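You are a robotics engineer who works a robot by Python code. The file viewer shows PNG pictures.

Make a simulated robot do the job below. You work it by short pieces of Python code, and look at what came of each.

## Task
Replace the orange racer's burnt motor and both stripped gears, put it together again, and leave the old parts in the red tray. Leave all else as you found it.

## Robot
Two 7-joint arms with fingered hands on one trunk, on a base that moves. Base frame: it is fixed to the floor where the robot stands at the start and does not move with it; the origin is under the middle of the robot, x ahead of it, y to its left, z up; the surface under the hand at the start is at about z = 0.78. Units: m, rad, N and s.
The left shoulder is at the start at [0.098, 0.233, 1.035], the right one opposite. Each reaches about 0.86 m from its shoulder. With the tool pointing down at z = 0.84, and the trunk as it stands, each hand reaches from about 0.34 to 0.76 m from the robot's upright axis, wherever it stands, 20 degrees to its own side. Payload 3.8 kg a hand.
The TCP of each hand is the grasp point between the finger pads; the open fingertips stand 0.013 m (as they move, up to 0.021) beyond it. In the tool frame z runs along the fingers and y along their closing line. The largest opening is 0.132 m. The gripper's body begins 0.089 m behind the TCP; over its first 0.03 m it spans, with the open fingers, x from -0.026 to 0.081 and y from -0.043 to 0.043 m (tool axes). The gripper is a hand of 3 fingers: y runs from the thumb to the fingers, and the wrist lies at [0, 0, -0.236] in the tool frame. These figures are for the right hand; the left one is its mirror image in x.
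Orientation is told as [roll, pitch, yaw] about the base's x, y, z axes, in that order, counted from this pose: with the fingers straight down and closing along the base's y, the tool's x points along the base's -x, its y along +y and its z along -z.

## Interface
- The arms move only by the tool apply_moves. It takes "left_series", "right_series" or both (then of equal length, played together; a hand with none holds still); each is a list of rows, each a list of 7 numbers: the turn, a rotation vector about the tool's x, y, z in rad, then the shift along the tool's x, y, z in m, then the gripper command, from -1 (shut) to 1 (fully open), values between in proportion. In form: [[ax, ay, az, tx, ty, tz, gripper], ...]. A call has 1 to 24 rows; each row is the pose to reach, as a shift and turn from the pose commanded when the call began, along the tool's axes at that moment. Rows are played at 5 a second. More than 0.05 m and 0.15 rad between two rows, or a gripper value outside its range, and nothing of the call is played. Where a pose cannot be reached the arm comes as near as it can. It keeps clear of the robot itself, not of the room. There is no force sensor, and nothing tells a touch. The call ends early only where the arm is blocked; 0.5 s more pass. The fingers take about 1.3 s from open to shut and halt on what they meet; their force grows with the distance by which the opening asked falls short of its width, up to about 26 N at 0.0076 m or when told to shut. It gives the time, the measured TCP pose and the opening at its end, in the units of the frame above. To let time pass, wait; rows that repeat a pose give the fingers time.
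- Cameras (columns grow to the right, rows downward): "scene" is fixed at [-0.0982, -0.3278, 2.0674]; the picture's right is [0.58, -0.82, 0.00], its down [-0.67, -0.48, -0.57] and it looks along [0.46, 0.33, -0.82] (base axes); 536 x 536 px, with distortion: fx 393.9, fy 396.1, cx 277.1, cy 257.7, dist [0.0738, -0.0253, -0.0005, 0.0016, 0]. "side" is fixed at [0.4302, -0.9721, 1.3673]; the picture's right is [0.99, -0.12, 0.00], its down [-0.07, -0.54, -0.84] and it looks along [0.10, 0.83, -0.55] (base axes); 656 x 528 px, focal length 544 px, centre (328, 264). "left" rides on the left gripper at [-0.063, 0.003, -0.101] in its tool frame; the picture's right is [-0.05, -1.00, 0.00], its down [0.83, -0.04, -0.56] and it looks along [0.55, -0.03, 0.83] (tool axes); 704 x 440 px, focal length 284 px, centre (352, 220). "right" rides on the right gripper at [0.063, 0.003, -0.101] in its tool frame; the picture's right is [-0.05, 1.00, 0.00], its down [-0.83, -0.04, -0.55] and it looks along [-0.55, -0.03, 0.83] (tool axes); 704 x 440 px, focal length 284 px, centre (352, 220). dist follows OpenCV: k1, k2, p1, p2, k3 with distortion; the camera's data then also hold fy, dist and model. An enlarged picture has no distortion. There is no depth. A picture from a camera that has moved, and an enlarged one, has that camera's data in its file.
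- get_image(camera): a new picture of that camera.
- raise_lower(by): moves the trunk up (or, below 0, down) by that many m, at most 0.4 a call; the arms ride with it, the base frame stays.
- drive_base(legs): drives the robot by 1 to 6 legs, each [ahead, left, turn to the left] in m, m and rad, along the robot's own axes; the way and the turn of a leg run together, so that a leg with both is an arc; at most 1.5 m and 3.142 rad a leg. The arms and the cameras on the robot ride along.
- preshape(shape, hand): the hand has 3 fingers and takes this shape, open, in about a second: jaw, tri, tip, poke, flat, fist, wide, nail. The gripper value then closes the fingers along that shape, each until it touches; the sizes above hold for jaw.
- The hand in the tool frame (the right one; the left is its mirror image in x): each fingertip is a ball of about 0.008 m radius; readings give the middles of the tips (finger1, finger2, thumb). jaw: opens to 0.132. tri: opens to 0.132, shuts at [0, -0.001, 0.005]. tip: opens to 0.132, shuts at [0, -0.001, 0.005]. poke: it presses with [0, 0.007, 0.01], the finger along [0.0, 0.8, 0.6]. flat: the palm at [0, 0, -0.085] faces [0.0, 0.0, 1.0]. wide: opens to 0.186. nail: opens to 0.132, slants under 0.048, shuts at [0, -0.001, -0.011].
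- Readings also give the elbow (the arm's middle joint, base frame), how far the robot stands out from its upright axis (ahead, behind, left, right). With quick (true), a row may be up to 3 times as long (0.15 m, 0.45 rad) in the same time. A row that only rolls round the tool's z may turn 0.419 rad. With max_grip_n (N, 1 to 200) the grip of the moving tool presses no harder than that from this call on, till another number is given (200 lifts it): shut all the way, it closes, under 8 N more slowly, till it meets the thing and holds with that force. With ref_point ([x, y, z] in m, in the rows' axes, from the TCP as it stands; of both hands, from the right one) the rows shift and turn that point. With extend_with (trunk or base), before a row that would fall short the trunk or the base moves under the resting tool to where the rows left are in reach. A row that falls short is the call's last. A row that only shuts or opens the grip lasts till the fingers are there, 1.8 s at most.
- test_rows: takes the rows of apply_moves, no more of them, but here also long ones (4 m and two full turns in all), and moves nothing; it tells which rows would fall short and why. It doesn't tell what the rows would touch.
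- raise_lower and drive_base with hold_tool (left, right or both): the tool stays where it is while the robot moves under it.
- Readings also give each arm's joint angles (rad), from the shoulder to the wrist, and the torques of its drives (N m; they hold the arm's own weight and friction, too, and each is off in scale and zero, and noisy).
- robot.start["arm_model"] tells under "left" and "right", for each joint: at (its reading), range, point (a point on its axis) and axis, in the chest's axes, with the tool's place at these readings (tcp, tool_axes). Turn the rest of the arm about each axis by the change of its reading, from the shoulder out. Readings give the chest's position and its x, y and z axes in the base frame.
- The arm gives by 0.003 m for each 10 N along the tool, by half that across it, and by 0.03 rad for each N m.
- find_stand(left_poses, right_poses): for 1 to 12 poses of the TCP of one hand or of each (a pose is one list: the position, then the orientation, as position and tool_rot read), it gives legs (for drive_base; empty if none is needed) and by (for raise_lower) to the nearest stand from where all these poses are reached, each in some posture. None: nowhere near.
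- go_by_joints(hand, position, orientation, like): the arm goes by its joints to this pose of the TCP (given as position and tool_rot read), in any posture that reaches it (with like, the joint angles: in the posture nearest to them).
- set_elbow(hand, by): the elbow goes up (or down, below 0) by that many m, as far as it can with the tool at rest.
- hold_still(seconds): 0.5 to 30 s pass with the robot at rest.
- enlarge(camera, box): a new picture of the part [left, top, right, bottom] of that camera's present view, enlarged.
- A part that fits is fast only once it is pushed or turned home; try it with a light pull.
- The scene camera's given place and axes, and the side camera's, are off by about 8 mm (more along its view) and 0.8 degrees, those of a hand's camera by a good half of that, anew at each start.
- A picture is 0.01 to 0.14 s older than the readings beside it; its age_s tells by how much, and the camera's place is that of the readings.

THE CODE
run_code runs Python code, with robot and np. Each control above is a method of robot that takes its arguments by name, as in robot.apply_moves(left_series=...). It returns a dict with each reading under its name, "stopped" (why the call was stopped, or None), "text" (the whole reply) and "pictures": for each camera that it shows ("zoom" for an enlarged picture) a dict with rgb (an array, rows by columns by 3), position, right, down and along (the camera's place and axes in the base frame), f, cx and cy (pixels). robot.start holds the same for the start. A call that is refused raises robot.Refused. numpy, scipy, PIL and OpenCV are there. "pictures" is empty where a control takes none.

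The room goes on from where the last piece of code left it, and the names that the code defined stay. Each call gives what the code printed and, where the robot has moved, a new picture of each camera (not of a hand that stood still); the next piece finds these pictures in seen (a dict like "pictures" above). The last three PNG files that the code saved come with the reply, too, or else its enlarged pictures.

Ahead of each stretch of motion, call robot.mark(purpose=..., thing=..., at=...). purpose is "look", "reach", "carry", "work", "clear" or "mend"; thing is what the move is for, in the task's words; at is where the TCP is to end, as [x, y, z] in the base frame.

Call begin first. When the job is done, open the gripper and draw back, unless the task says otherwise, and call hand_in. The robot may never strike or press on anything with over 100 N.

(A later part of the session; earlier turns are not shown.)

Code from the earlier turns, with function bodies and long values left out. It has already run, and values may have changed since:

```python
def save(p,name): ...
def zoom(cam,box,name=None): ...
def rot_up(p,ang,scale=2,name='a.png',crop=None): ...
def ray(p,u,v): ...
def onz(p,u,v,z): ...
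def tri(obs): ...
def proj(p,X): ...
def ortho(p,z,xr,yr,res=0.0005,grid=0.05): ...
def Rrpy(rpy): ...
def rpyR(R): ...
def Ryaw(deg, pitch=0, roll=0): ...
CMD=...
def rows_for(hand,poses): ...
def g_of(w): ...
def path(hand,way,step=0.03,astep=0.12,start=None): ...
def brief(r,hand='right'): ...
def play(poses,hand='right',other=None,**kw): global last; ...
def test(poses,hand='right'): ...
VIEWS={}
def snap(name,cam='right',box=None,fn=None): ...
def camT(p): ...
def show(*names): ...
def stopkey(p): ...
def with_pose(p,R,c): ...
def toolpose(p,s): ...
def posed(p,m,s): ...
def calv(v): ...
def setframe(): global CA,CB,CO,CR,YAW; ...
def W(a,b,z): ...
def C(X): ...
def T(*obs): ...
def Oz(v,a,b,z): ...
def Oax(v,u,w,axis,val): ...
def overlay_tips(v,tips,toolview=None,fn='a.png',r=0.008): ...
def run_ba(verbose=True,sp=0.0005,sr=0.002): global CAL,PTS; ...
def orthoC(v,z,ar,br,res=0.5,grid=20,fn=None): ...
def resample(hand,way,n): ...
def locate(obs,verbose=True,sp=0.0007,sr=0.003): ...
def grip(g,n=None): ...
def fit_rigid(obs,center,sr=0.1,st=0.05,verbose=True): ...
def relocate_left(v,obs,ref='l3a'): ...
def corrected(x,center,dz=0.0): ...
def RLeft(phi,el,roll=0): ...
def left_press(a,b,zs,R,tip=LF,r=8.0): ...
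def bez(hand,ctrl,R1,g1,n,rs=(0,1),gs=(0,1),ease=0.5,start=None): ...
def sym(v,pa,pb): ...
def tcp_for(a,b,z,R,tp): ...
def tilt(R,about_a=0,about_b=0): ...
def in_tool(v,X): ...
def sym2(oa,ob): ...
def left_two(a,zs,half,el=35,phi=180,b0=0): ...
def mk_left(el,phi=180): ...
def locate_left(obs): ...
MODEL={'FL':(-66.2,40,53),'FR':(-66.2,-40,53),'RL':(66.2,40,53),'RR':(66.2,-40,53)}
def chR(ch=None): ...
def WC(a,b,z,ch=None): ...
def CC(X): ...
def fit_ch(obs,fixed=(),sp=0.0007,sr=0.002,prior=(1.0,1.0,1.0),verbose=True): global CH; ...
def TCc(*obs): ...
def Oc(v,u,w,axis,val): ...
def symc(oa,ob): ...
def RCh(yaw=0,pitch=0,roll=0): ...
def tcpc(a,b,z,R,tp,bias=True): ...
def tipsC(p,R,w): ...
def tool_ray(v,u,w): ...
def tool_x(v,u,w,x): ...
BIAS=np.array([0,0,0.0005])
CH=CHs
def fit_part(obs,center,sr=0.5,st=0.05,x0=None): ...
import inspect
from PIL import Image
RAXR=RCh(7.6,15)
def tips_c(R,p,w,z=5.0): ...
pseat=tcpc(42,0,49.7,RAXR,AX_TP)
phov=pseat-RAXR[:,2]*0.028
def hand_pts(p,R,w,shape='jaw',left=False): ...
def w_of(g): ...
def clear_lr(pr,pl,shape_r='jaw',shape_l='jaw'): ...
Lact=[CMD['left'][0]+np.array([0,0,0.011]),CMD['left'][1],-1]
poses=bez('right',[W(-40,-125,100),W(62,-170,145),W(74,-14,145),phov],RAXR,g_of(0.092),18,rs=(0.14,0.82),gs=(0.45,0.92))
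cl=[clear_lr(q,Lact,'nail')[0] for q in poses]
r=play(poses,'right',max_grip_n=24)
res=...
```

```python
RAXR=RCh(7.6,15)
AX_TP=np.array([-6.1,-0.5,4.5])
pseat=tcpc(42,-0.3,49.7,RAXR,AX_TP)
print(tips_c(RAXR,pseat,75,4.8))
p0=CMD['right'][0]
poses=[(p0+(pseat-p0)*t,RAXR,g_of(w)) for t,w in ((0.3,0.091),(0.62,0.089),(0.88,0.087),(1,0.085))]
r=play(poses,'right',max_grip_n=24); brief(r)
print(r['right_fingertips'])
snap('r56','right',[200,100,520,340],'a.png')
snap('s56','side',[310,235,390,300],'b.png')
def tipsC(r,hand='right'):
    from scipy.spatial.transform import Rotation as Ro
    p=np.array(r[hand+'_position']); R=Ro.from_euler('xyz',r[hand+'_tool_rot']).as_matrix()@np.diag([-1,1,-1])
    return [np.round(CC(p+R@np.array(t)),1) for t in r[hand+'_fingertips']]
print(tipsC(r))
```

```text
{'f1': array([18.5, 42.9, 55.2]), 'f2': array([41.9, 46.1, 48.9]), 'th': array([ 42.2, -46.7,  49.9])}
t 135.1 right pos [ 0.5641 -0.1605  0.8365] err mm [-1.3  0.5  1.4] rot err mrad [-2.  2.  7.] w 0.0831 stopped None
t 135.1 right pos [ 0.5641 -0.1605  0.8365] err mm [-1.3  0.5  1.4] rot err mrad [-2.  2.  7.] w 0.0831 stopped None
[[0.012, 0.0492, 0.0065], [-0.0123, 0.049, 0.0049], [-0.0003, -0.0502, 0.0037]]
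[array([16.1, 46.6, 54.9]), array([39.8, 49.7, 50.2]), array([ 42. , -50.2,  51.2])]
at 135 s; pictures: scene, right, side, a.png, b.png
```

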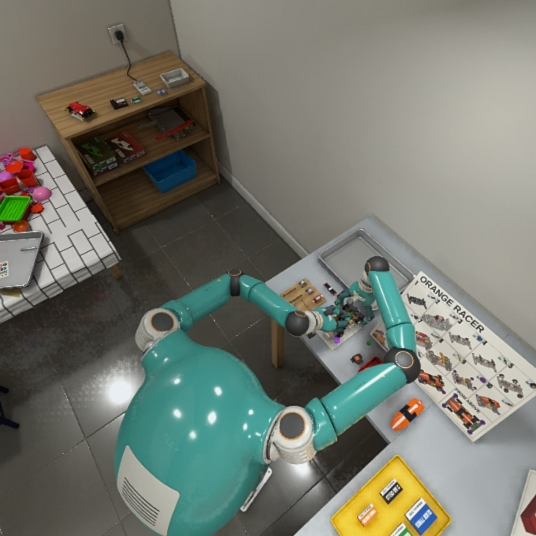

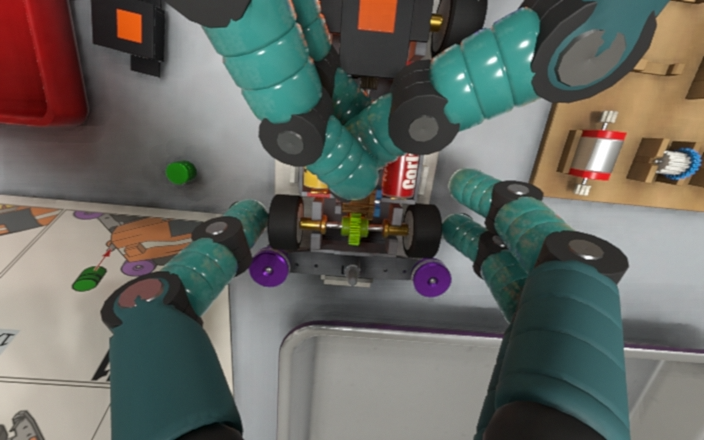

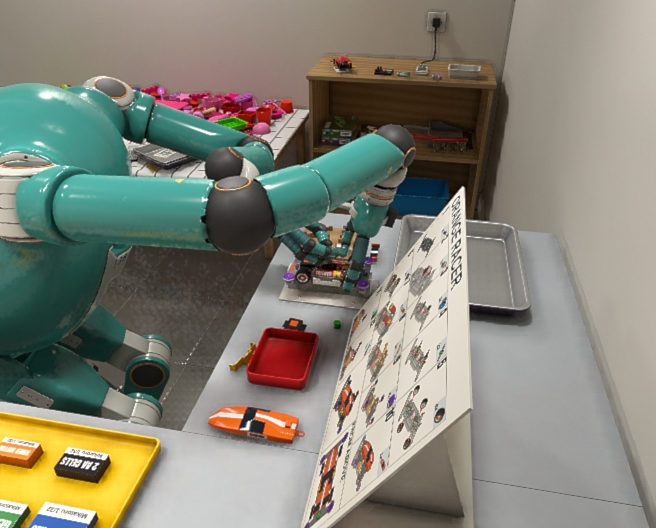

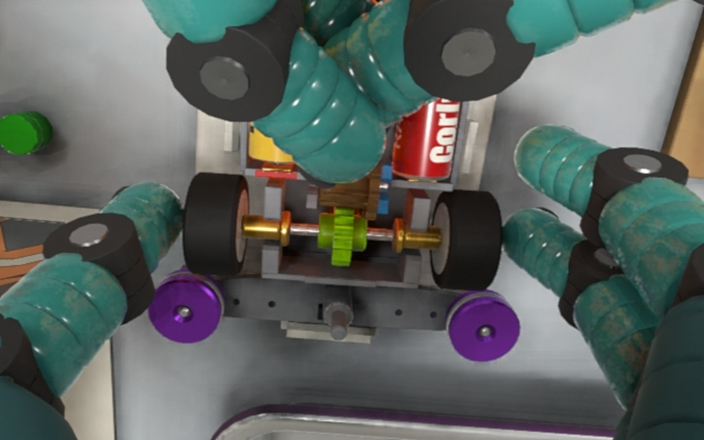

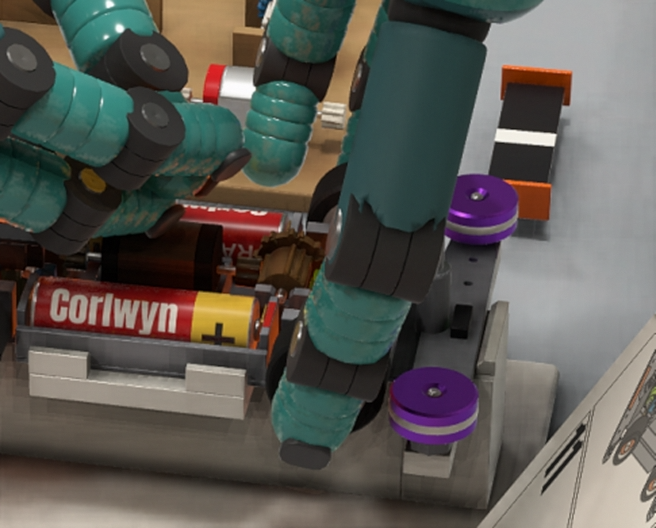

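```python
RAXR=RCh(7.1,15)
pseat=tcpc(42.8,-0.3,49.0,RAXR,AX_TP)
poses=[(pseat,RAXR,g_of(0.078)),(pseat,RAXR,g_of(0.070)),(pseat,RAXR,g_of(0.064)),(pseat,RAXR,g_of(0.064))]
r=play(poses,'right',max_grip_n=24); brief(r)
print(r['right_fingertips'],tipsC(r))
snap('r57','right',[200,100,520,340],'a.png')
snap('s57','side',[310,235,390,300],'b.png')
```

```text
t 141.3 right pos [ 0.565  -0.1628  0.8359] err mm [-1.2 -1.6  1.5] rot err mrad [-0. -1. -2.] w 0.0699 stopped None
t 141.3 right pos [ 0.565  -0.1628  0.8359] err mm [-1.2 -1.6  1.5] rot err mrad [-0. -1. -2.] w 0.0699 stopped None
[[0.0118, 0.0314, 0.0024], [-0.0111, 0.0439, 0.0036], [0.0003, -0.0407, 0.0034]] [array([21.8, 27.3, 57.6]), array([42. , 42.5, 51. ]), array([ 41.1, -42.8,  51.4])]
at 141 s; pictures: scene, right, side, a.png, b.png
```

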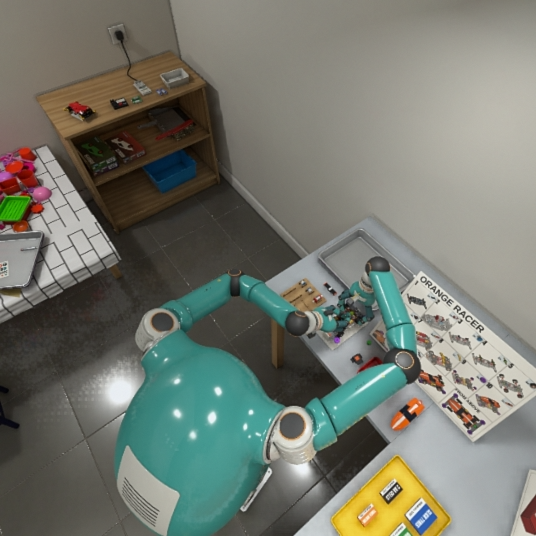

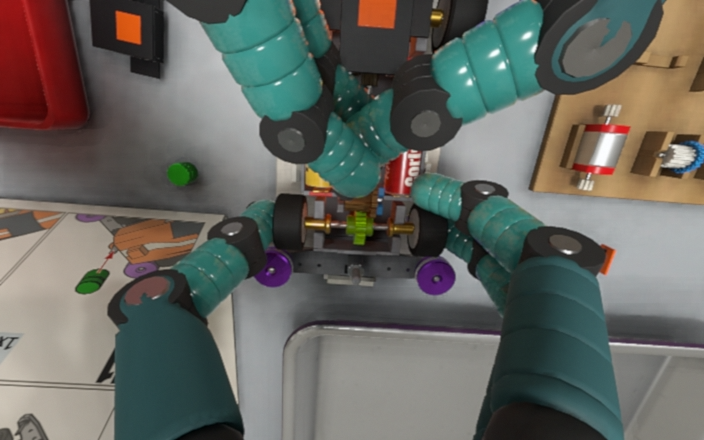

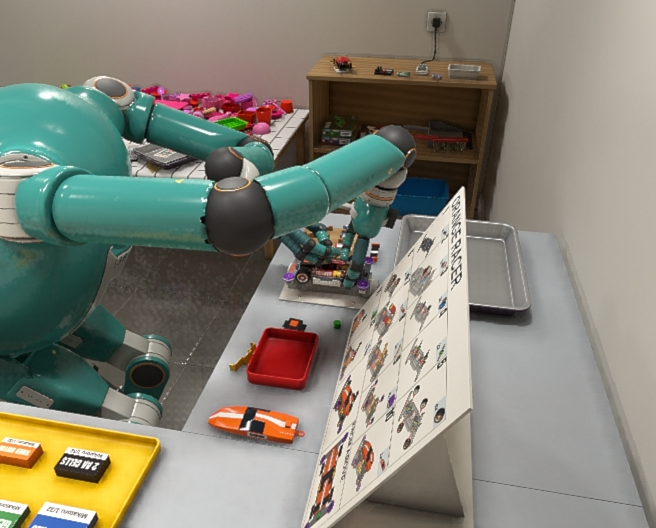

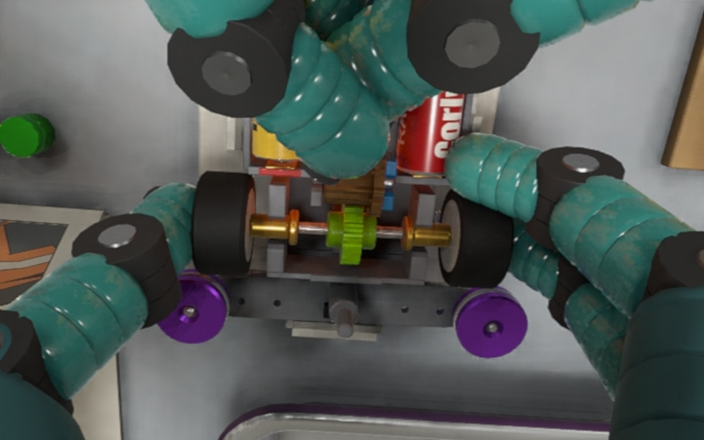

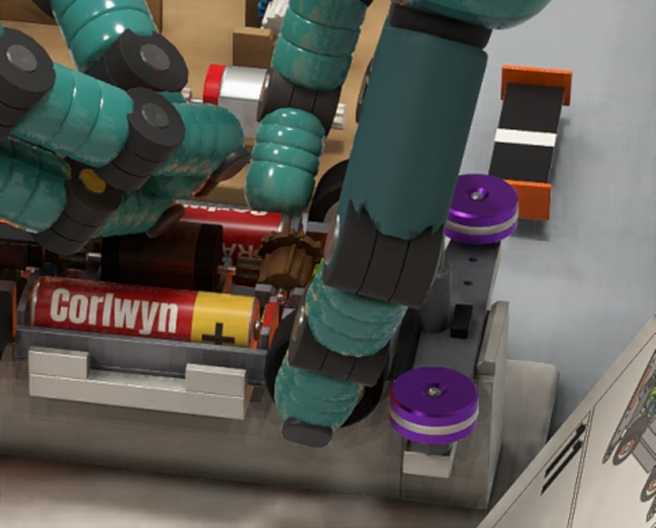

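```python
AXR_SEAT=pseat.copy()
robot.mark(purpose='work',thing='pull the rear axle out of the orange racer',at=[float(x) for x in pseat+[0,0,0.009]])
poses=[(pseat+np.array([0,0,dz/1000]),RAXR,g_of(0.064)) for dz in (2,4.5,7,9.5)]
r=play(poses,'right'); brief(r)
print(r['right_fingertips'],tipsC(r))
snap('r58','right',[200,100,520,340],'a.png')
snap('s58','side',[310,235,390,300],'b.png')
```

```text
t 142.6 right pos [ 0.567  -0.1618  0.8435] err mm [ 0.8 -0.6 -0.4] rot err mrad [-1. -3.  0.] w 0.0697 stopped None
t 142.6 right pos [ 0.567  -0.1618  0.8435] err mm [ 0.8 -0.6 -0.4] rot err mrad [-1. -3.  0.] w 0.0697 stopped None
[[0.0115, 0.0257, 0.0022], [-0.0127, 0.0461, 0.0047], [0.0001, -0.039, 0.0026]] [array([24.4, 23.2, 65.1]), array([44.5, 46.4, 57.2]), array([ 43. , -39.6,  59.8])]
at 143 s; pictures: scene, right, side, a.png, b.png
```

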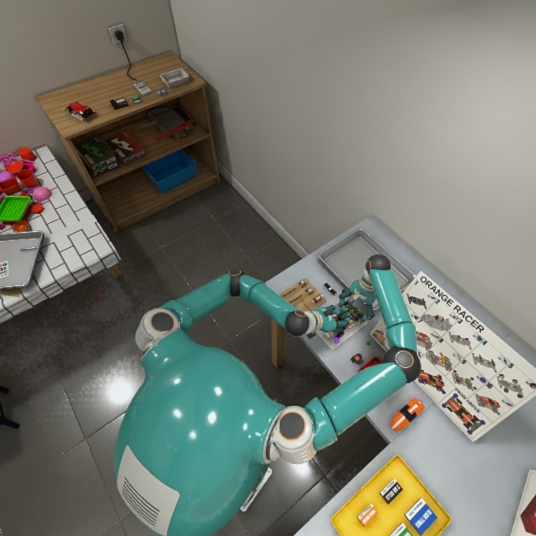

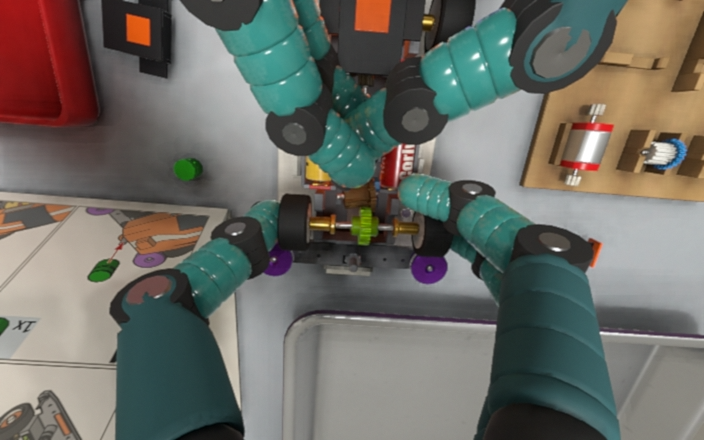

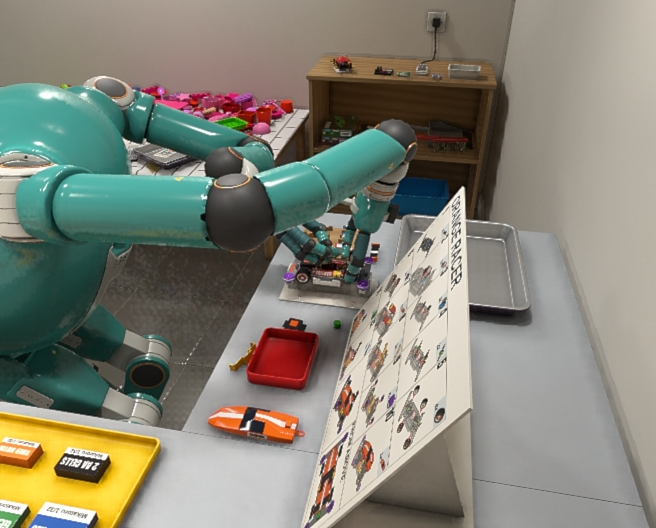

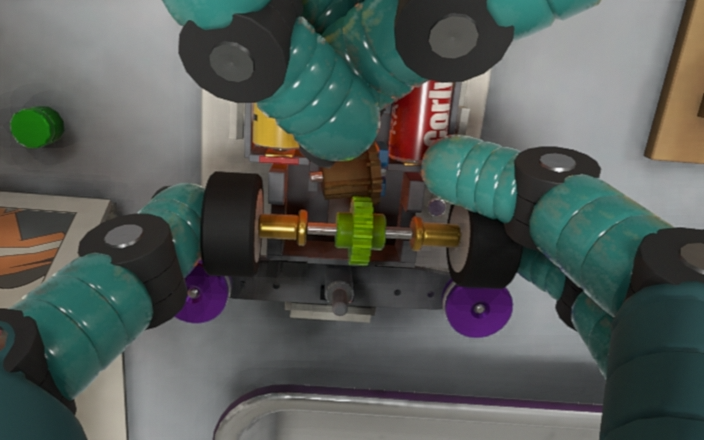

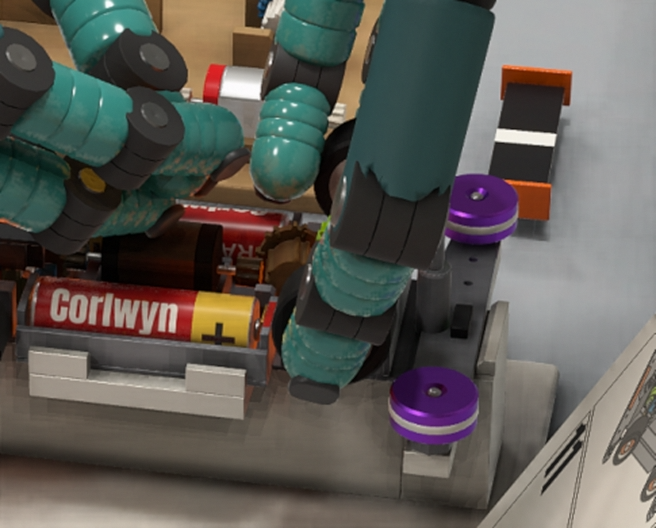

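```python
snap('r58b','right',[315,160,405,235],'a.png')
snap('r58c','right',[270,170,460,280],'b.png')
snap('s58b','side',[325,250,365,285],'c.png')
```

```text
at 143 s; pictures: a.png, b.png, c.png
```

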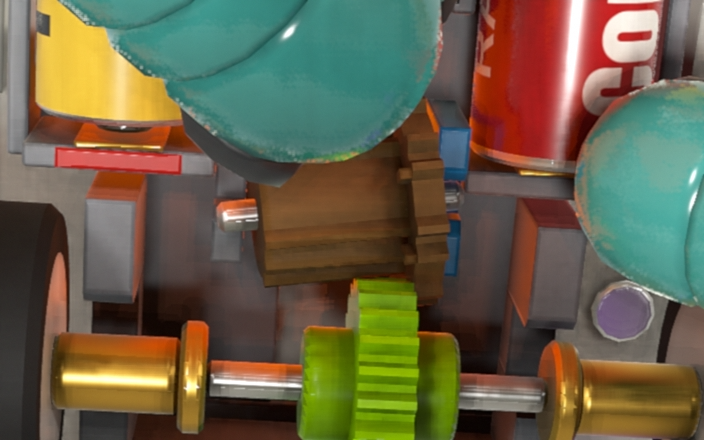

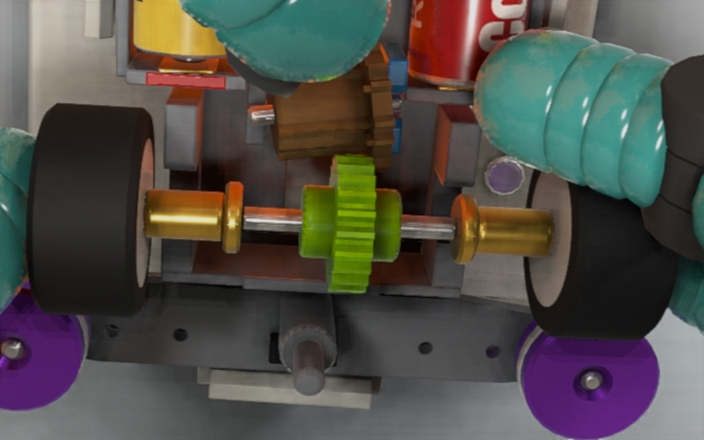

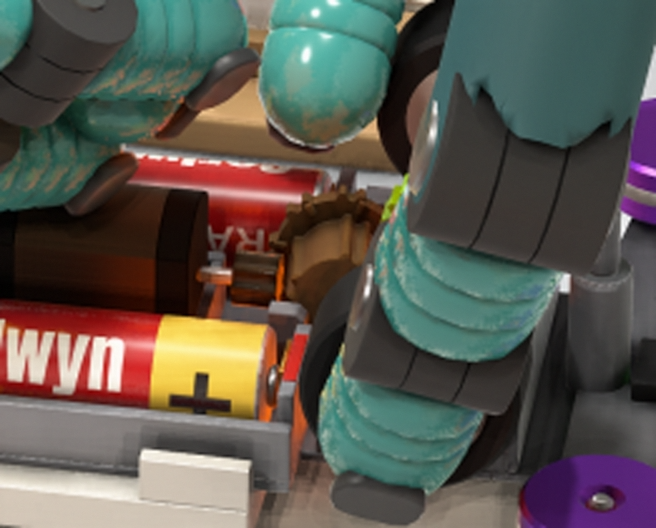

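```python
AX_IN=np.array([-6.3,3.0,5.2])
RAXB=Ryaw(7.6,15)
print(np.round(RAXB-RCh(7.6-CH[2],15),3))
phov=tcp_for(-45.5,199.3,48,RAXB,AX_IN/1000 if False else AX_IN)
print(C(phov))
```

```text
[[-0.005 -0.308 -0.009]
 [-0.289  0.007 -0.11 ]
 [ 0.002 -0.032  0.   ]]
[-48.5 194.6  54.7]
at 143 s; pictures: none, as the robot has not moved
```

```python
def RT(yaw=0,pitch=0,roll=0): return RCh(yaw-CH[2],pitch,roll)
def tcpw(a,b,z,R,tp): return W(a,b,z)-R@np.array(tp)/1000-BIAS
RAXB=RT(7.6,12)
phov=tcpw(-45.5,199.3,50,RAXB,AX_IN)
print(C(phov),C(tcp_for(-45.5,199.3,50,RAXB,AX_IN)))
g=g_of(0.064)
p0=CMD['right'][0]
def rel(da,db,dz): return p0+(W(da,db,dz)-W(0,0,0))
poses=bez('right',[rel(2,0,32),rel(40,-10,62),rel(50,170,70),rel(-88,197,55),phov],RAXB,g,18,rs=(0.4,0.9))
for q in poses: print(np.round(C(q[0]+q[1]@AX_IN/1000),1),clear_lr([q[0],q[1],g_of(0.05)],Lact)[0])
test(poses,'right')
```

```text
[-50.1 195.5  55.8] [-50.1 195.5  56.3]
[43.   4.4 66.9] 11.5
[47.4  6.5 77.9] 14.4
[53.  13.9 88.6] 24.0
[57.5 26.6 97.3] 28.9
[ 59.6  42.9 103.7] 34.9
[ 59.1  61.3 108.2] 43.7
[ 56.   80.6 111. ] 49.6
[ 50.3 100.2 112.4] 53.6
[ 42.4 119.3 112.4] 56.3
[ 32.3 137.4 111. ] 56.9
[ 20.5 153.8 108.1] 56.6
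[  7.5 168.  103.7] 58.0
[ -6.  179.7  97.7] 60.3
[-19.2 188.7  90. ] 61.7
[-30.8 194.7  80.7] 62.3
[-39.5 198.1  70.1] 63.0
[-44.3 199.3  59.1] 63.6
[-45.5 199.3  49.5] 64.3
every row is in reach
right fingertips at the last pose, as now bent (base frame): [[0.534, 0.079, 0.838], [0.56, 0.094, 0.831], [0.534, 0.013, 0.833]]
at 143 s; pictures: scene, side
```

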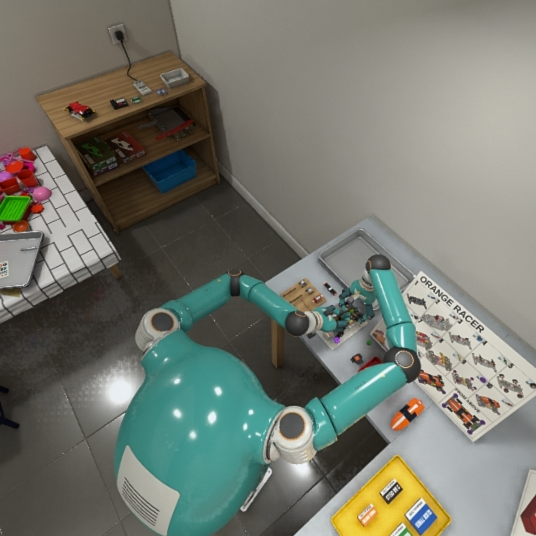

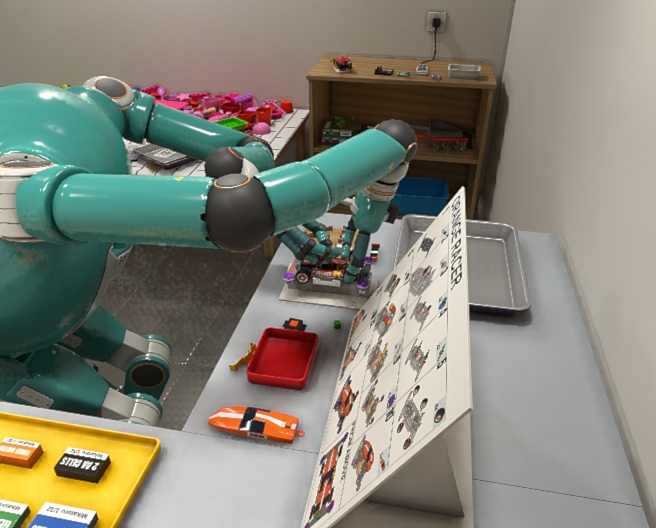

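```python
robot.mark(purpose='carry',thing='rear axle to the axle rack on the board',at=[float(x) for x in tcpw(-45.5,199.3,21,RAXB,AX_IN)])
r=play(poses,'right',max_grip_n=12); brief(r)
print(r['right_fingertips'],r['right_joint angles'],r['left_position'])
snap('r59','right',[230,110,490,300],'a.png')
snap('s59','side',[285,195,385,275],'b.png')
```

```text
t 146.7 right pos [0.5422 0.0502 0.8373] err mm [ 0.6 -0.7  1.5] rot err mrad [-1. -1.  1.] w 0.0691 stopped None
t 146.7 right pos [0.5422 0.0502 0.8373] err mm [ 0.6 -0.7  1.5] rot err mrad [-1. -1.  1.] w 0.0691 stopped None
[[0.0117, 0.0318, 0.0019], [-0.0128, 0.0447, 0.0046], [0.0003, -0.0411, 0.0035]] [2.143, 0.487, -1.311, 1.087, 1.829, -1.651, -0.319] [0.5302, -0.1524, 0.8614]
at 147 s; pictures: scene, right, side, a.png, b.png
```

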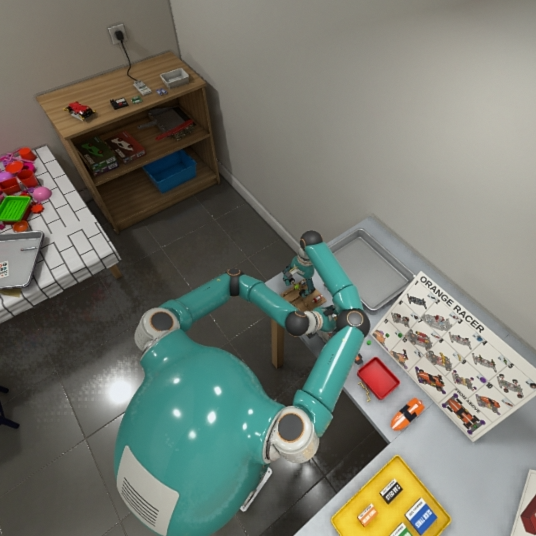

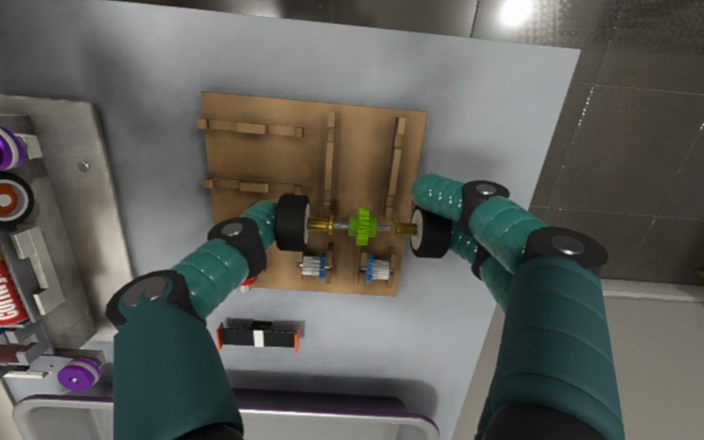

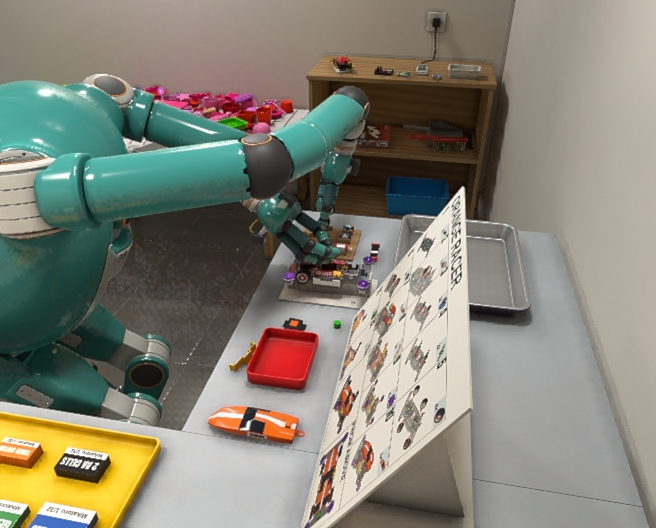

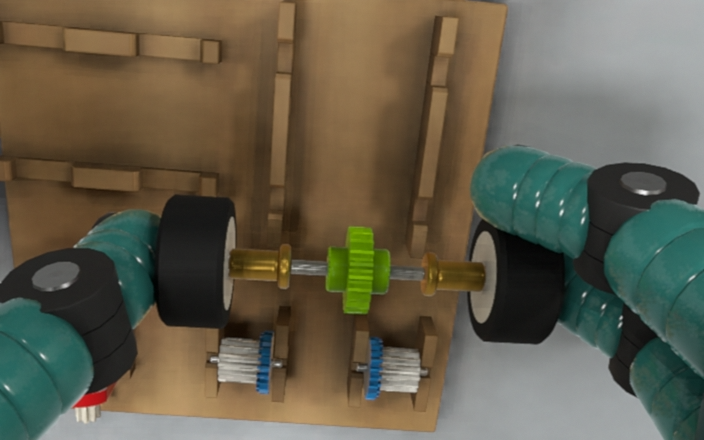

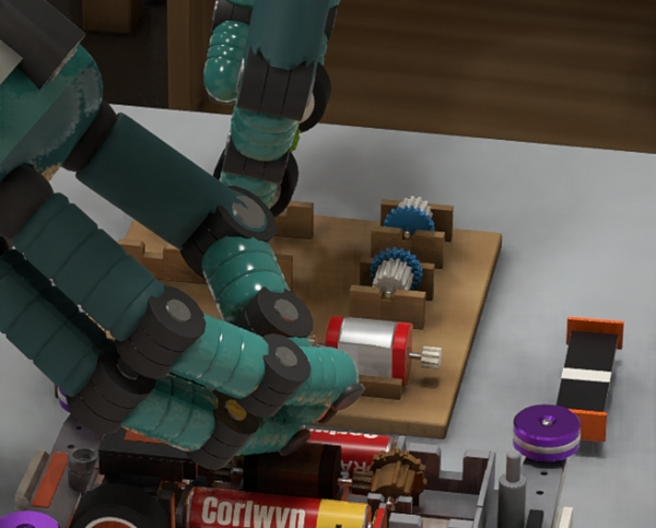

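```python
snap('r59b','right',[305,140,425,260],'a.png')
snap('r59c','right',[295,235,405,300],'b.png')
snap('s59b','side',[325,250,385,298],'c.png')
```

```text
at 147 s; pictures: a.png, b.png, c.png
```

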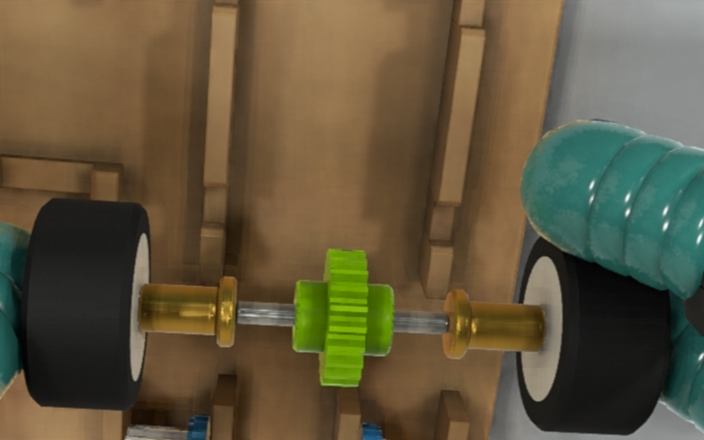

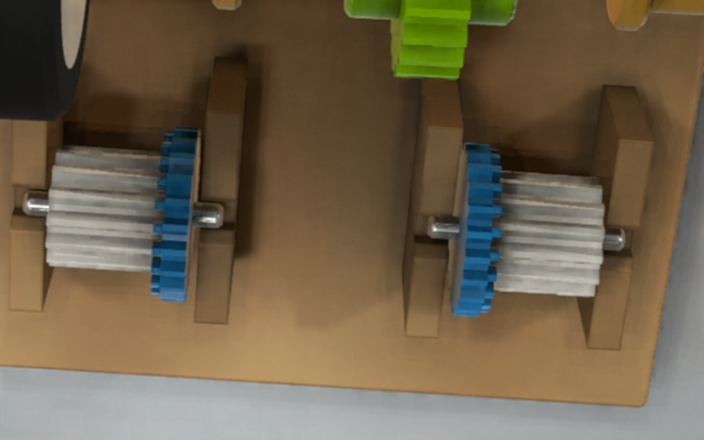

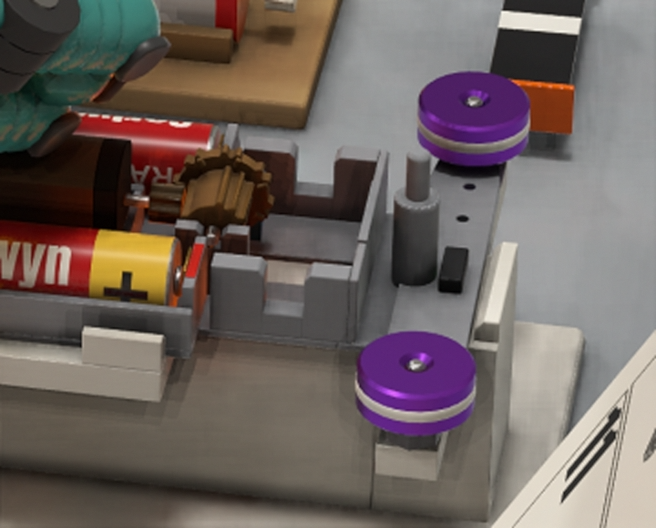

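```python
from scipy.optimize import least_squares
def ray(v,u,w):
    p=calv(VIEWS[v]) if not isinstance(v,dict) else v
    d=np.array(p['along'])+np.array(p['right'])*(u-p['cx'])/p['f']+np.array(p['down'])*(w-p['cy'])/p['f']
    return np.array(p['position']),d/np.linalg.norm(d)
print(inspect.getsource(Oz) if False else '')
try:
    o,d=ray('r59b',214,206); print(C(o), np.round(C(o+d*((0.78+0.0225-o[2])/d[2])),1))
except Exception as e: print('ERR',e)
for nm,u,v in [('Rf',215,185),('Rr',213,228),('Lf',448,205),('Lr',441,243),('R2r',225,6),('L2r',473,28)]:
    print(nm,np.round(C(Oax('r59b',u,v,2,22.5)) if False else Oz('r59b',u,v,22.5),1))
```

```text
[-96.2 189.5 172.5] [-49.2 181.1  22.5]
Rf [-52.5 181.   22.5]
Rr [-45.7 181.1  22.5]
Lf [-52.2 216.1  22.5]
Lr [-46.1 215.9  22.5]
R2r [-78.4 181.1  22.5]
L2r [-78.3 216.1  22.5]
at 147 s; pictures: none, as the robot has not moved
```

```python
snap('s59c','side',[298,218,362,262],'a.png')
def fit_axle(v,pts,x0):
    # pts: (s mm along axle, u, w); returns centre (car frame) and direction
    def res(x):
        c=W(*x[:3]); d=W(x[3],1,x[4])-W(0,0,0); d/=np.linalg.norm(d)
        out=[]
        for s,u,w in pts:
            o,dd=ray(v,u,w); X=c+d*s/1000
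            out+=list(np.cross(dd,X-o)*1000)
        out+=[x[4]*3]
        return out
    s=least_squares(res,list(x0)+[0,0]); return s.x,np.round(s.fun,2)
x,f=fit_axle('r59b',[(-25.3,141,309),(-14.4,227,311),(0,344,318),(14.4,457,324),(25.3,543,328)],[-45,199,50])
print(np.round(x,3),f)
x,f=fit_axle('r55b',[(-25.3,160,171),(-14.4,243,176),(0,354,186),(14.4,463,191),(25.3,546,196)],[42,0,50])
print(np.round(x,3),f)
print(np.round(C(CMD['right'][0]+CMD['right'][1]@AX_IN/1000),1))
```

```text
[-45.315 199.618  52.682  -0.024  -0.003] [-0.02  0.13 -0.04  0.08 -0.19  0.06 -0.11  0.02 -0.05  0.03  0.03  0.02  0.01  0.    0.01 -0.01]
[40.916  0.842 49.481 -0.024  0.007] [-0.05 -0.03 -0.    0.04 -0.11  0.02  0.01  0.26 -0.    0.03 -0.04  0.01 -0.03 -0.08 -0.02  0.02]
[-45.5 199.3  49.5]
at 147 s; pictures: a.png
```

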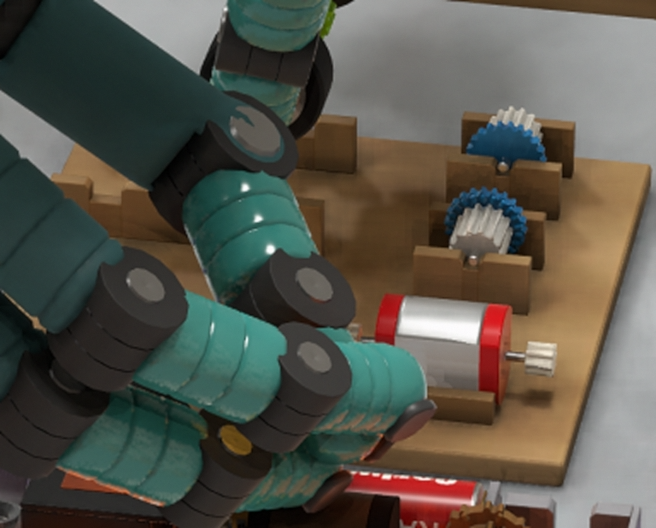

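```python
def Tc(*obs):
    A=np.zeros((3,3)); b=np.zeros(3); rs=[]
    for v,u,w in obs:
        o,d=ray(v,u,w); M=np.eye(3)-np.outer(d,d); A+=M; b+=M@o; rs.append((o,d))
    X=np.linalg.solve(A,b)
    return np.round(C(X),1),[round(float(np.linalg.norm(np.cross(d,X-o))*1000),2) for o,d in rs]
print('far rail rear top',Tc(('s59c',357,118),('r59b',436,297)))
print('near gear near pin end',Tc(('s59c',472,263),('r59c',24,204),('r55d',376,264)))
print('far gear near pin end',Tc(('s59c',502,168),('r59c',428,227),('r55d',593,284)))
print('near gear rack near rear top',Tc(('s59c',530,261),('r59c',9,309),('r55d',374,331)))
print('far gear rack1 rear top',Tc(('s59c',561,168),('r59c',405,335),('r55d',588,352)))
print('far gear rack2 rear top',Tc(('s59c',575,125),('r59c',588,348)))
print('motor rear pinion end',Tc(('s59c',557,359),('r55d',150,372)))
```

```text
far rail rear top (array([-34.8, 217.3,  18.2]), [0.68, 0.68])
near gear near pin end (array([ -0.1, 164.7,  16. ]), [0.6, 0.21, 0.68])
far gear near pin end (array([ -0.5, 204.9,  16. ]), [0.77, 0.25, 0.87])
near gear rack near rear top (array([ 11.1, 164.5,  18.7]), [0.46, 0.88, 0.88])
far gear rack1 rear top (array([ 11.3, 204.3,  18.6]), [0.53, 0.91, 0.78])
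far gear rack2 rear top (array([ 11.5, 222.7,  18.3]), [0.69, 0.69])
motor rear pinion end (array([ 22.3, 130.2,  16.5]), [0.11, 0.11])
at 147 s; pictures: none, as the robot has not moved
```

```python
snap('r59d','right',[195,110,335,205],'a.png')
snap('l59','left',None,'b.png')
for z in (8,10,13):
    print(z,[np.round(Oz('r59',u,v,z),1) for u,v in [(218,175),(218,197),(202,175),(139,171),(139,191),(75,168),(219,41),(219,63)]])
```

```text
8 [array([-50., 165.,   8.]), array([-44.1, 165.1,   8. ]), array([-49.7, 160.9,   8. ]), array([-49.4, 144.8,   8. ]), array([-44.1, 144.7,   8. ]), array([-48.9, 128.6,   8. ]), array([-82.9, 164.6,   8. ]), array([-77.8, 164.7,   8. ])]
10 [array([-50.6, 165.3,  10. ]), array([-44.7, 165.4,  10. ]), array([-50.2, 161.2,  10. ]), array([-50. , 145.4,  10. ]), array([-44.7, 145.2,  10. ]), array([-49.5, 129.3,  10. ]), array([-83. , 164.9,  10. ]), array([-78., 165.,  10.])]
13 [array([-51.4, 165.7,  13. ]), array([-45.7, 165.8,  13. ]), array([-51.1, 161.7,  13. ]), array([-50.8, 146.2,  13. ]), array([-45.7, 146. ,  13. ]), array([-50.3, 130.4,  13. ]), array([-83.3, 165.4,  13. ]), array([-78.4, 165.5,  13. ])]
at 147 s; pictures: a.png, b.png
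```

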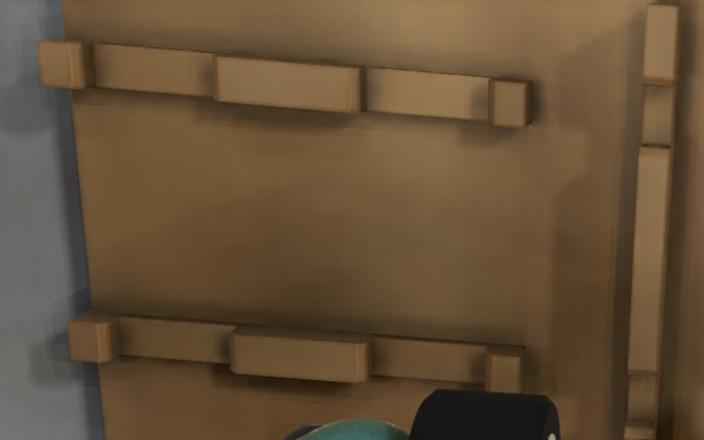

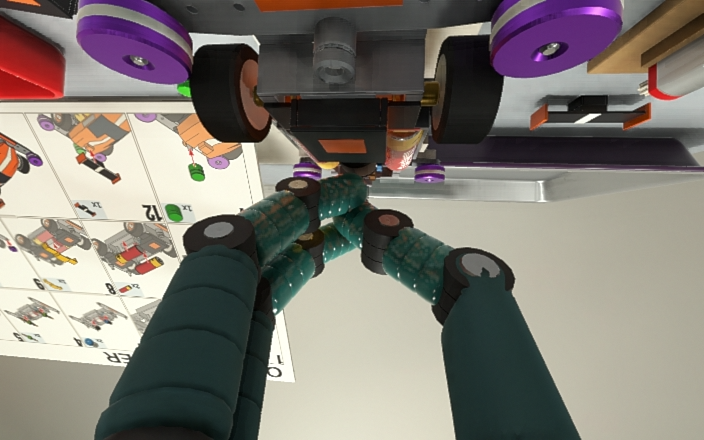

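```python
def pj(v,X):
    p=calv(VIEWS[v]); d=X-np.array(p['position']); z=d@np.array(p['along'])
    return np.array([p['cx']+p['f']*(d@np.array(p['right']))/z,p['cy']+p['f']*(d@np.array(p['down']))/z]),z
X=W(-48,163,11)
c=[]
for k,v in VIEWS.items():
    try:
        (u,w),z=pj(k,X); h,wd=v['rgb'].shape[:2]
        if z>0 and 5<u<wd-5 and 5<w<h-5: c.append((round(v['f']/z/1000,2),k,int(u),int(w),np.round(C(np.array(v['position'])))))
    except Exception as e: pass
for x in sorted(c,key=lambda t:-t[0])[:25]: print(x)
for nm,u,v in [('blk top',92,182),('notch bot',92,203),('notch bot2',122,205),('next top',122,190)]:
    o,d=ray('s59c',u,v); 
    co,cd=C(o),C(o+d/1000)-C(o); t=(179.3-co[1])/cd[1]; print(nm,np.round(co+cd*t,1))
```

```text
(np.float64(7.89), 'r59d', 504, 370, array([-91., 189., 169.]))
(np.float64(6.24), 'r59b', 106, 183, array([-91., 189., 169.]))
(np.float64(4.84), 's59c', 242, 267, array([ 151., -814.,  587.]))
(np.float64(4.16), 's53', 122, 47, array([ 151., -814.,  587.]))
(np.float64(3.94), 'r59', 208, 185, array([-91., 189., 169.]))
(np.float64(3.84), 's12b', 98, 43, array([ 151., -814.,  587.]))
(np.float64(3.84), 's56', 98, 43, array([ 151., -814.,  587.]))
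(np.float64(3.84), 's57', 98, 43, array([ 151., -814.,  587.]))
(np.float64(3.84), 's58', 98, 43, array([ 151., -814.,  587.]))
(np.float64(3.56), 's2t', 152, 342, array([ 151., -814.,  587.]))
(np.float64(3.56), 's36', 265, 116, array([ 151., -814.,  587.]))
(np.float64(3.56), 's37', 265, 116, array([ 151., -814.,  587.]))
(np.float64(3.56), 's38', 265, 116, array([ 151., -814.,  587.]))
(np.float64(3.56), 's39', 265, 116, array([ 151., -814.,  587.]))
(np.float64(3.56), 's40', 265, 116, array([ 151., -814.,  587.]))
(np.float64(3.56), 's41', 265, 116, array([ 151., -814.,  587.]))
(np.float64(3.56), 's45', 152, 116, array([ 151., -814.,  587.]))
(np.float64(3.56), 's46', 152, 116, array([ 151., -814.,  587.]))
(np.float64(3.56), 's47', 152, 116, array([ 151., -814.,  587.]))
(np.float64(3.56), 's48', 152, 116, array([ 151., -814.,  587.]))
(np.float64(3.56), 's49', 152, 116, array([ 151., -814.,  587.]))
(np.float64(3.56), 's50', 152, 116, array([ 151., -814.,  587.]))
(np.float64(3.55), 'l2d', 342, 165, array([  2., 228., 333.]))
(np.float64(3.52), 'r2c', 541, 44, array([-39.,  -9., 225.]))
(np.float64(3.42), 'r1b', 311, 229, array([-127.,  -68.,  271.]))
blk top [-95.9 179.3 -31.7]
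notch bot [-95.9 179.3 -31.7]
notch bot2 [-95.9 179.3 -31.7]
next top [-95.9 179.3 -31.7]
at 147 s; pictures: none, as the robot has not moved
```

```python
O0=W(0,0,0); EA=(W(1000,0,0)-O0); EB=(W(0,1000,0)-O0); EZ=np.array([0,0,1.]); MC=np.array([EA,EB,EZ])
def Cx(X): return MC@(np.array(X)-O0)*1000
def onp(v,u,w,axis,val):
    o,d=ray(v,u,w); co=Cx(o); cd=MC@d; t=(val-co[axis])/cd[axis]; return np.round(co+cd*t,1)
for nm,u,v in [('blk top',92,182),('notch bot',92,203),('notch bot2',122,205),('next top',122,190)]:
    print(nm,onp('s59c',u,v,1,179.3))
Image.fromarray(VIEWS['r1b']['rgb']).save('a.png'); Image.fromarray(VIEWS['l2d']['rgb']).save('b.png'); Image.fromarray(VIEWS['s2t']['rgb']).save('c.png')
```

```text
blk top [-83.6 179.3  18.5]
notch bot [-83.7 179.3  13.5]
notch bot2 [-77.2 179.3  13.7]
next top [-77.2 179.3  17.3]
at 147 s; pictures: a.png, b.png, c.png
```

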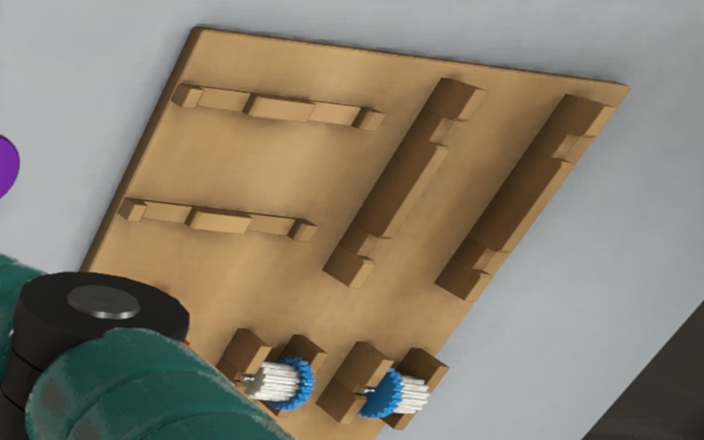

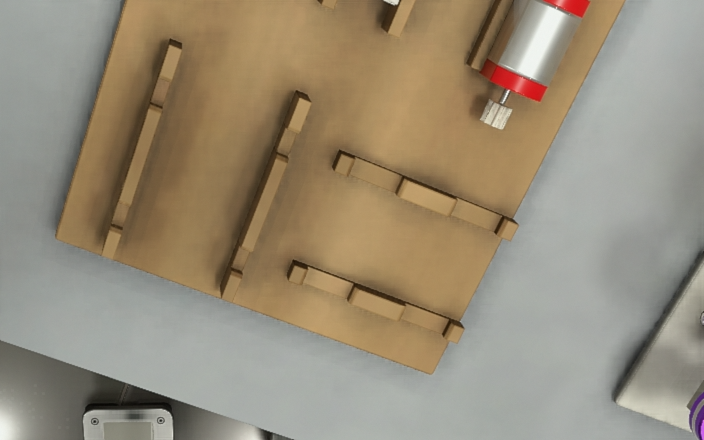

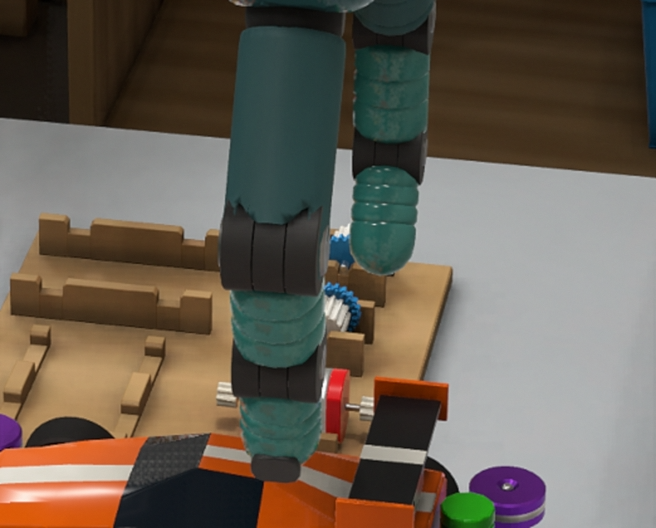

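```python
print('block top front +b',Tc(('r59d',523,362),('r1b',318,228),('s2t',146,337)))
print('front block top front +b',Tc(('r59d',526,81),('r1b',386,114),('s2t',33,325)))
print('rail R front end top',Tc(('r59d',677,7),('r1b',487,90),('s2t',13,273)))
print('board corner',Tc(('r59',506,3),('r1b',629,87)))
for nm,u,v in [('Rwheel top outer',37,300),('Rwheel top inner',133,305),('Lwheel top inner',576,333),('Lwheel top outer',668,338)]:
    print(nm,onp('r59b',u,v,2,52.7+12.3))
for nm,u,v in [('R rail -b',210,100),('R rail +b',231,100),('L rail -b',450,120),('L rail +b',474,120)]:
    print(nm,onp('r59b',u,v,2,18.4))
```

```text
block top front +b (array([-49.4, 164.9,  11.3]), [0.47, 0.86, 0.84])
front block top front +b (array([-82.7, 164.9,  11.3]), [0.6, 0.81, 0.38])
rail R front end top (array([-92.6, 182.2,  17.4]), [0.42, 0.76, 0.55])
board corner (array([-96.2, 232.2,   4.2]), [0.72, 0.72])
Rwheel top outer [-50.  164.4  65. ]
Rwheel top inner [-50.3 175.   65. ]
Lwheel top inner [-50.8 225.1  65. ]
Lwheel top outer [-51.  235.6  65. ]
R rail -b [-64.2 179.4  18.4]
R rail +b [-64.5 182.5  18.4]
L rail -b [-64.1 215.4  18.4]
L rail +b [-64.4 218.9  18.4]
at 147 s; pictures: none, as the robot has not moved
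```

```python
from scipy.spatial.transform import Rotation as Ro
def act(r,hand='right'):
    return np.array(r[hand+'_position']),Ro.from_euler('xyz',r[hand+'_tool_rot']).as_matrix()@np.diag([-1,1,-1])
def rotc(axis,deg): return Ro.from_rotvec(np.radians(deg)*{'a':EA,'b':EB,'z':EZ}[axis]).as_matrix()
pa,Ra=act(r)
AX_IN=Ra.T@(W(-45.3,199.6,52.7)-pa)*1000; print(AX_IN)
RAXB=rotc('a',2.0)@rotc('z',-1.4)@CMD['right'][1]
AXB_PUT=W(-47.6,202,20.6)-RAXB@AX_IN/1000-np.array([0,0,0.0008])
p0=CMD['right'][0]
pm=AXB_PUT+np.array([0,0,0.006])
poses=[(p0+(pm-p0)*t,RAXB,g_of(0.064)) for t in (0.3,0.65,0.9,1.0)]
r=play(poses,'right'); brief(r)
snap('r60','right',[270,150,460,290],'a.png')
snap('s60','side',[298,218,362,262],'b.png')
```

```text
[-5.5327  3.8603  3.6361]
t 147.7 right pos [0.5412 0.0535 0.8119] err mm [0.6 0.3 1.7] rot err mrad [-2. -2. -3.] w 0.0691 stopped None
t 147.7 right pos [0.5412 0.0535 0.8119] err mm [0.6 0.3 1.7] rot err mrad [-2. -2. -3.] w 0.0691 stopped None
at 148 s; pictures: scene, right, side, a.png, b.png
```

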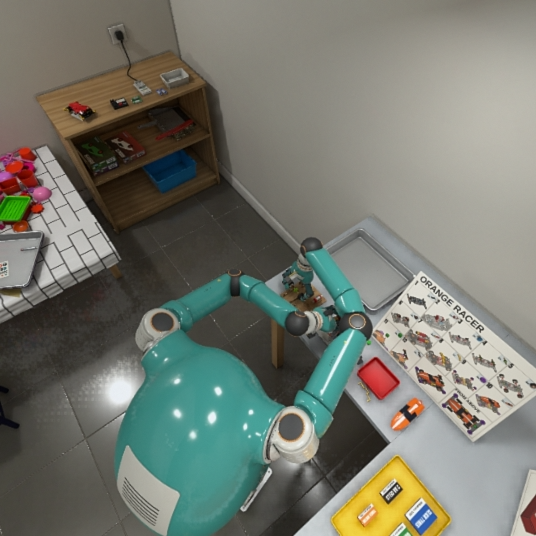

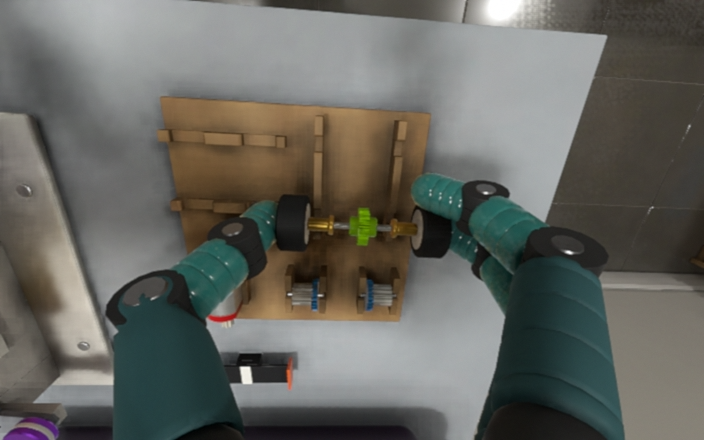

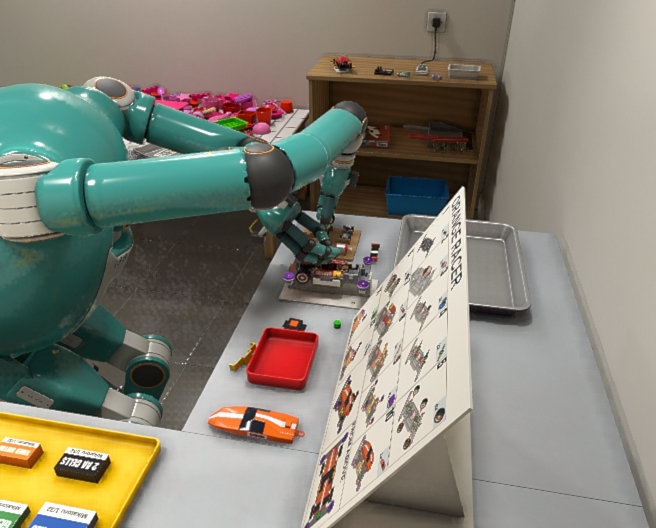

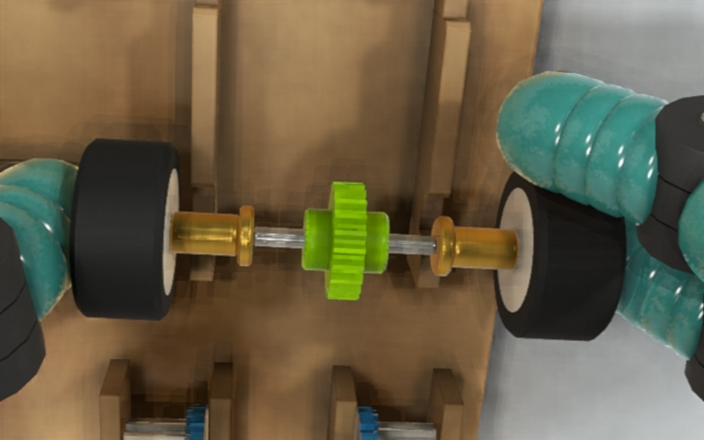

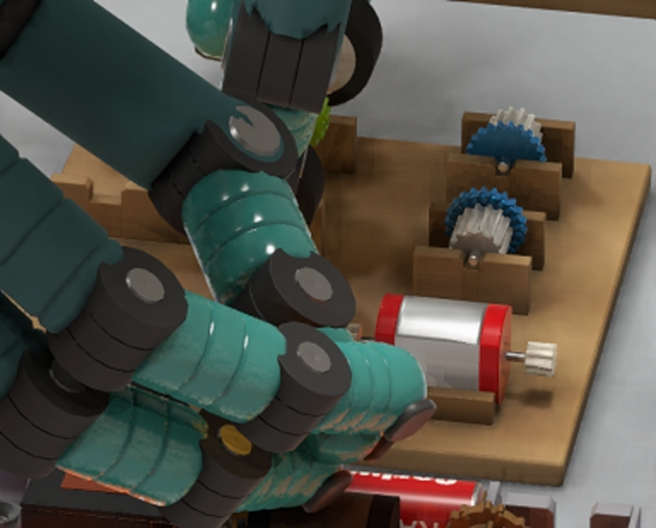

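```python
x,f=fit_axle('r60',[(-25.3,174,233),(-14.4,246,235),(0,347,241),(14.4,443,246),(25.3,517,249)],[-47,202,27])
print(np.round(x,3),f)
for nm,u,v in [('R notch front',204,185),('L notch front',441,195),('R rail rear end',202,280),('L rail rear end',428,287),('R2 rear',206,7),('L2 rear',458,22),('R-b',193,100),('R+b',217,100),('L-b',439,110),('L+b',462,110)]:
    print(nm,onp('r60',u,v,2,18.0))
```

```text
[-46.77  201.776  26.802  -0.001   0.034] [-0.1   0.12 -0.06  0.19 -0.21  0.1  -0.13  0.06 -0.06  0.07  0.04  0.04 -0.03 -0.02 -0.02  0.1 ]
R notch front [-51.4 180.4  18. ]
L notch front [-51.3 217.   18. ]
R rail rear end [-35.3 180.3  18. ]
L rail rear end [-35.4 216.6  18. ]
R2 rear [-78.1 180.3  18. ]
L2 rear [-77.9 216.4  18. ]
R-b [-64.6 178.6  18. ]
R+b [-64.7 182.1  18. ]
L-b [-64.8 215.1  18. ]
L+b [-64.9 218.6  18. ]
at 148 s; pictures: none, as the robot has not moved
```

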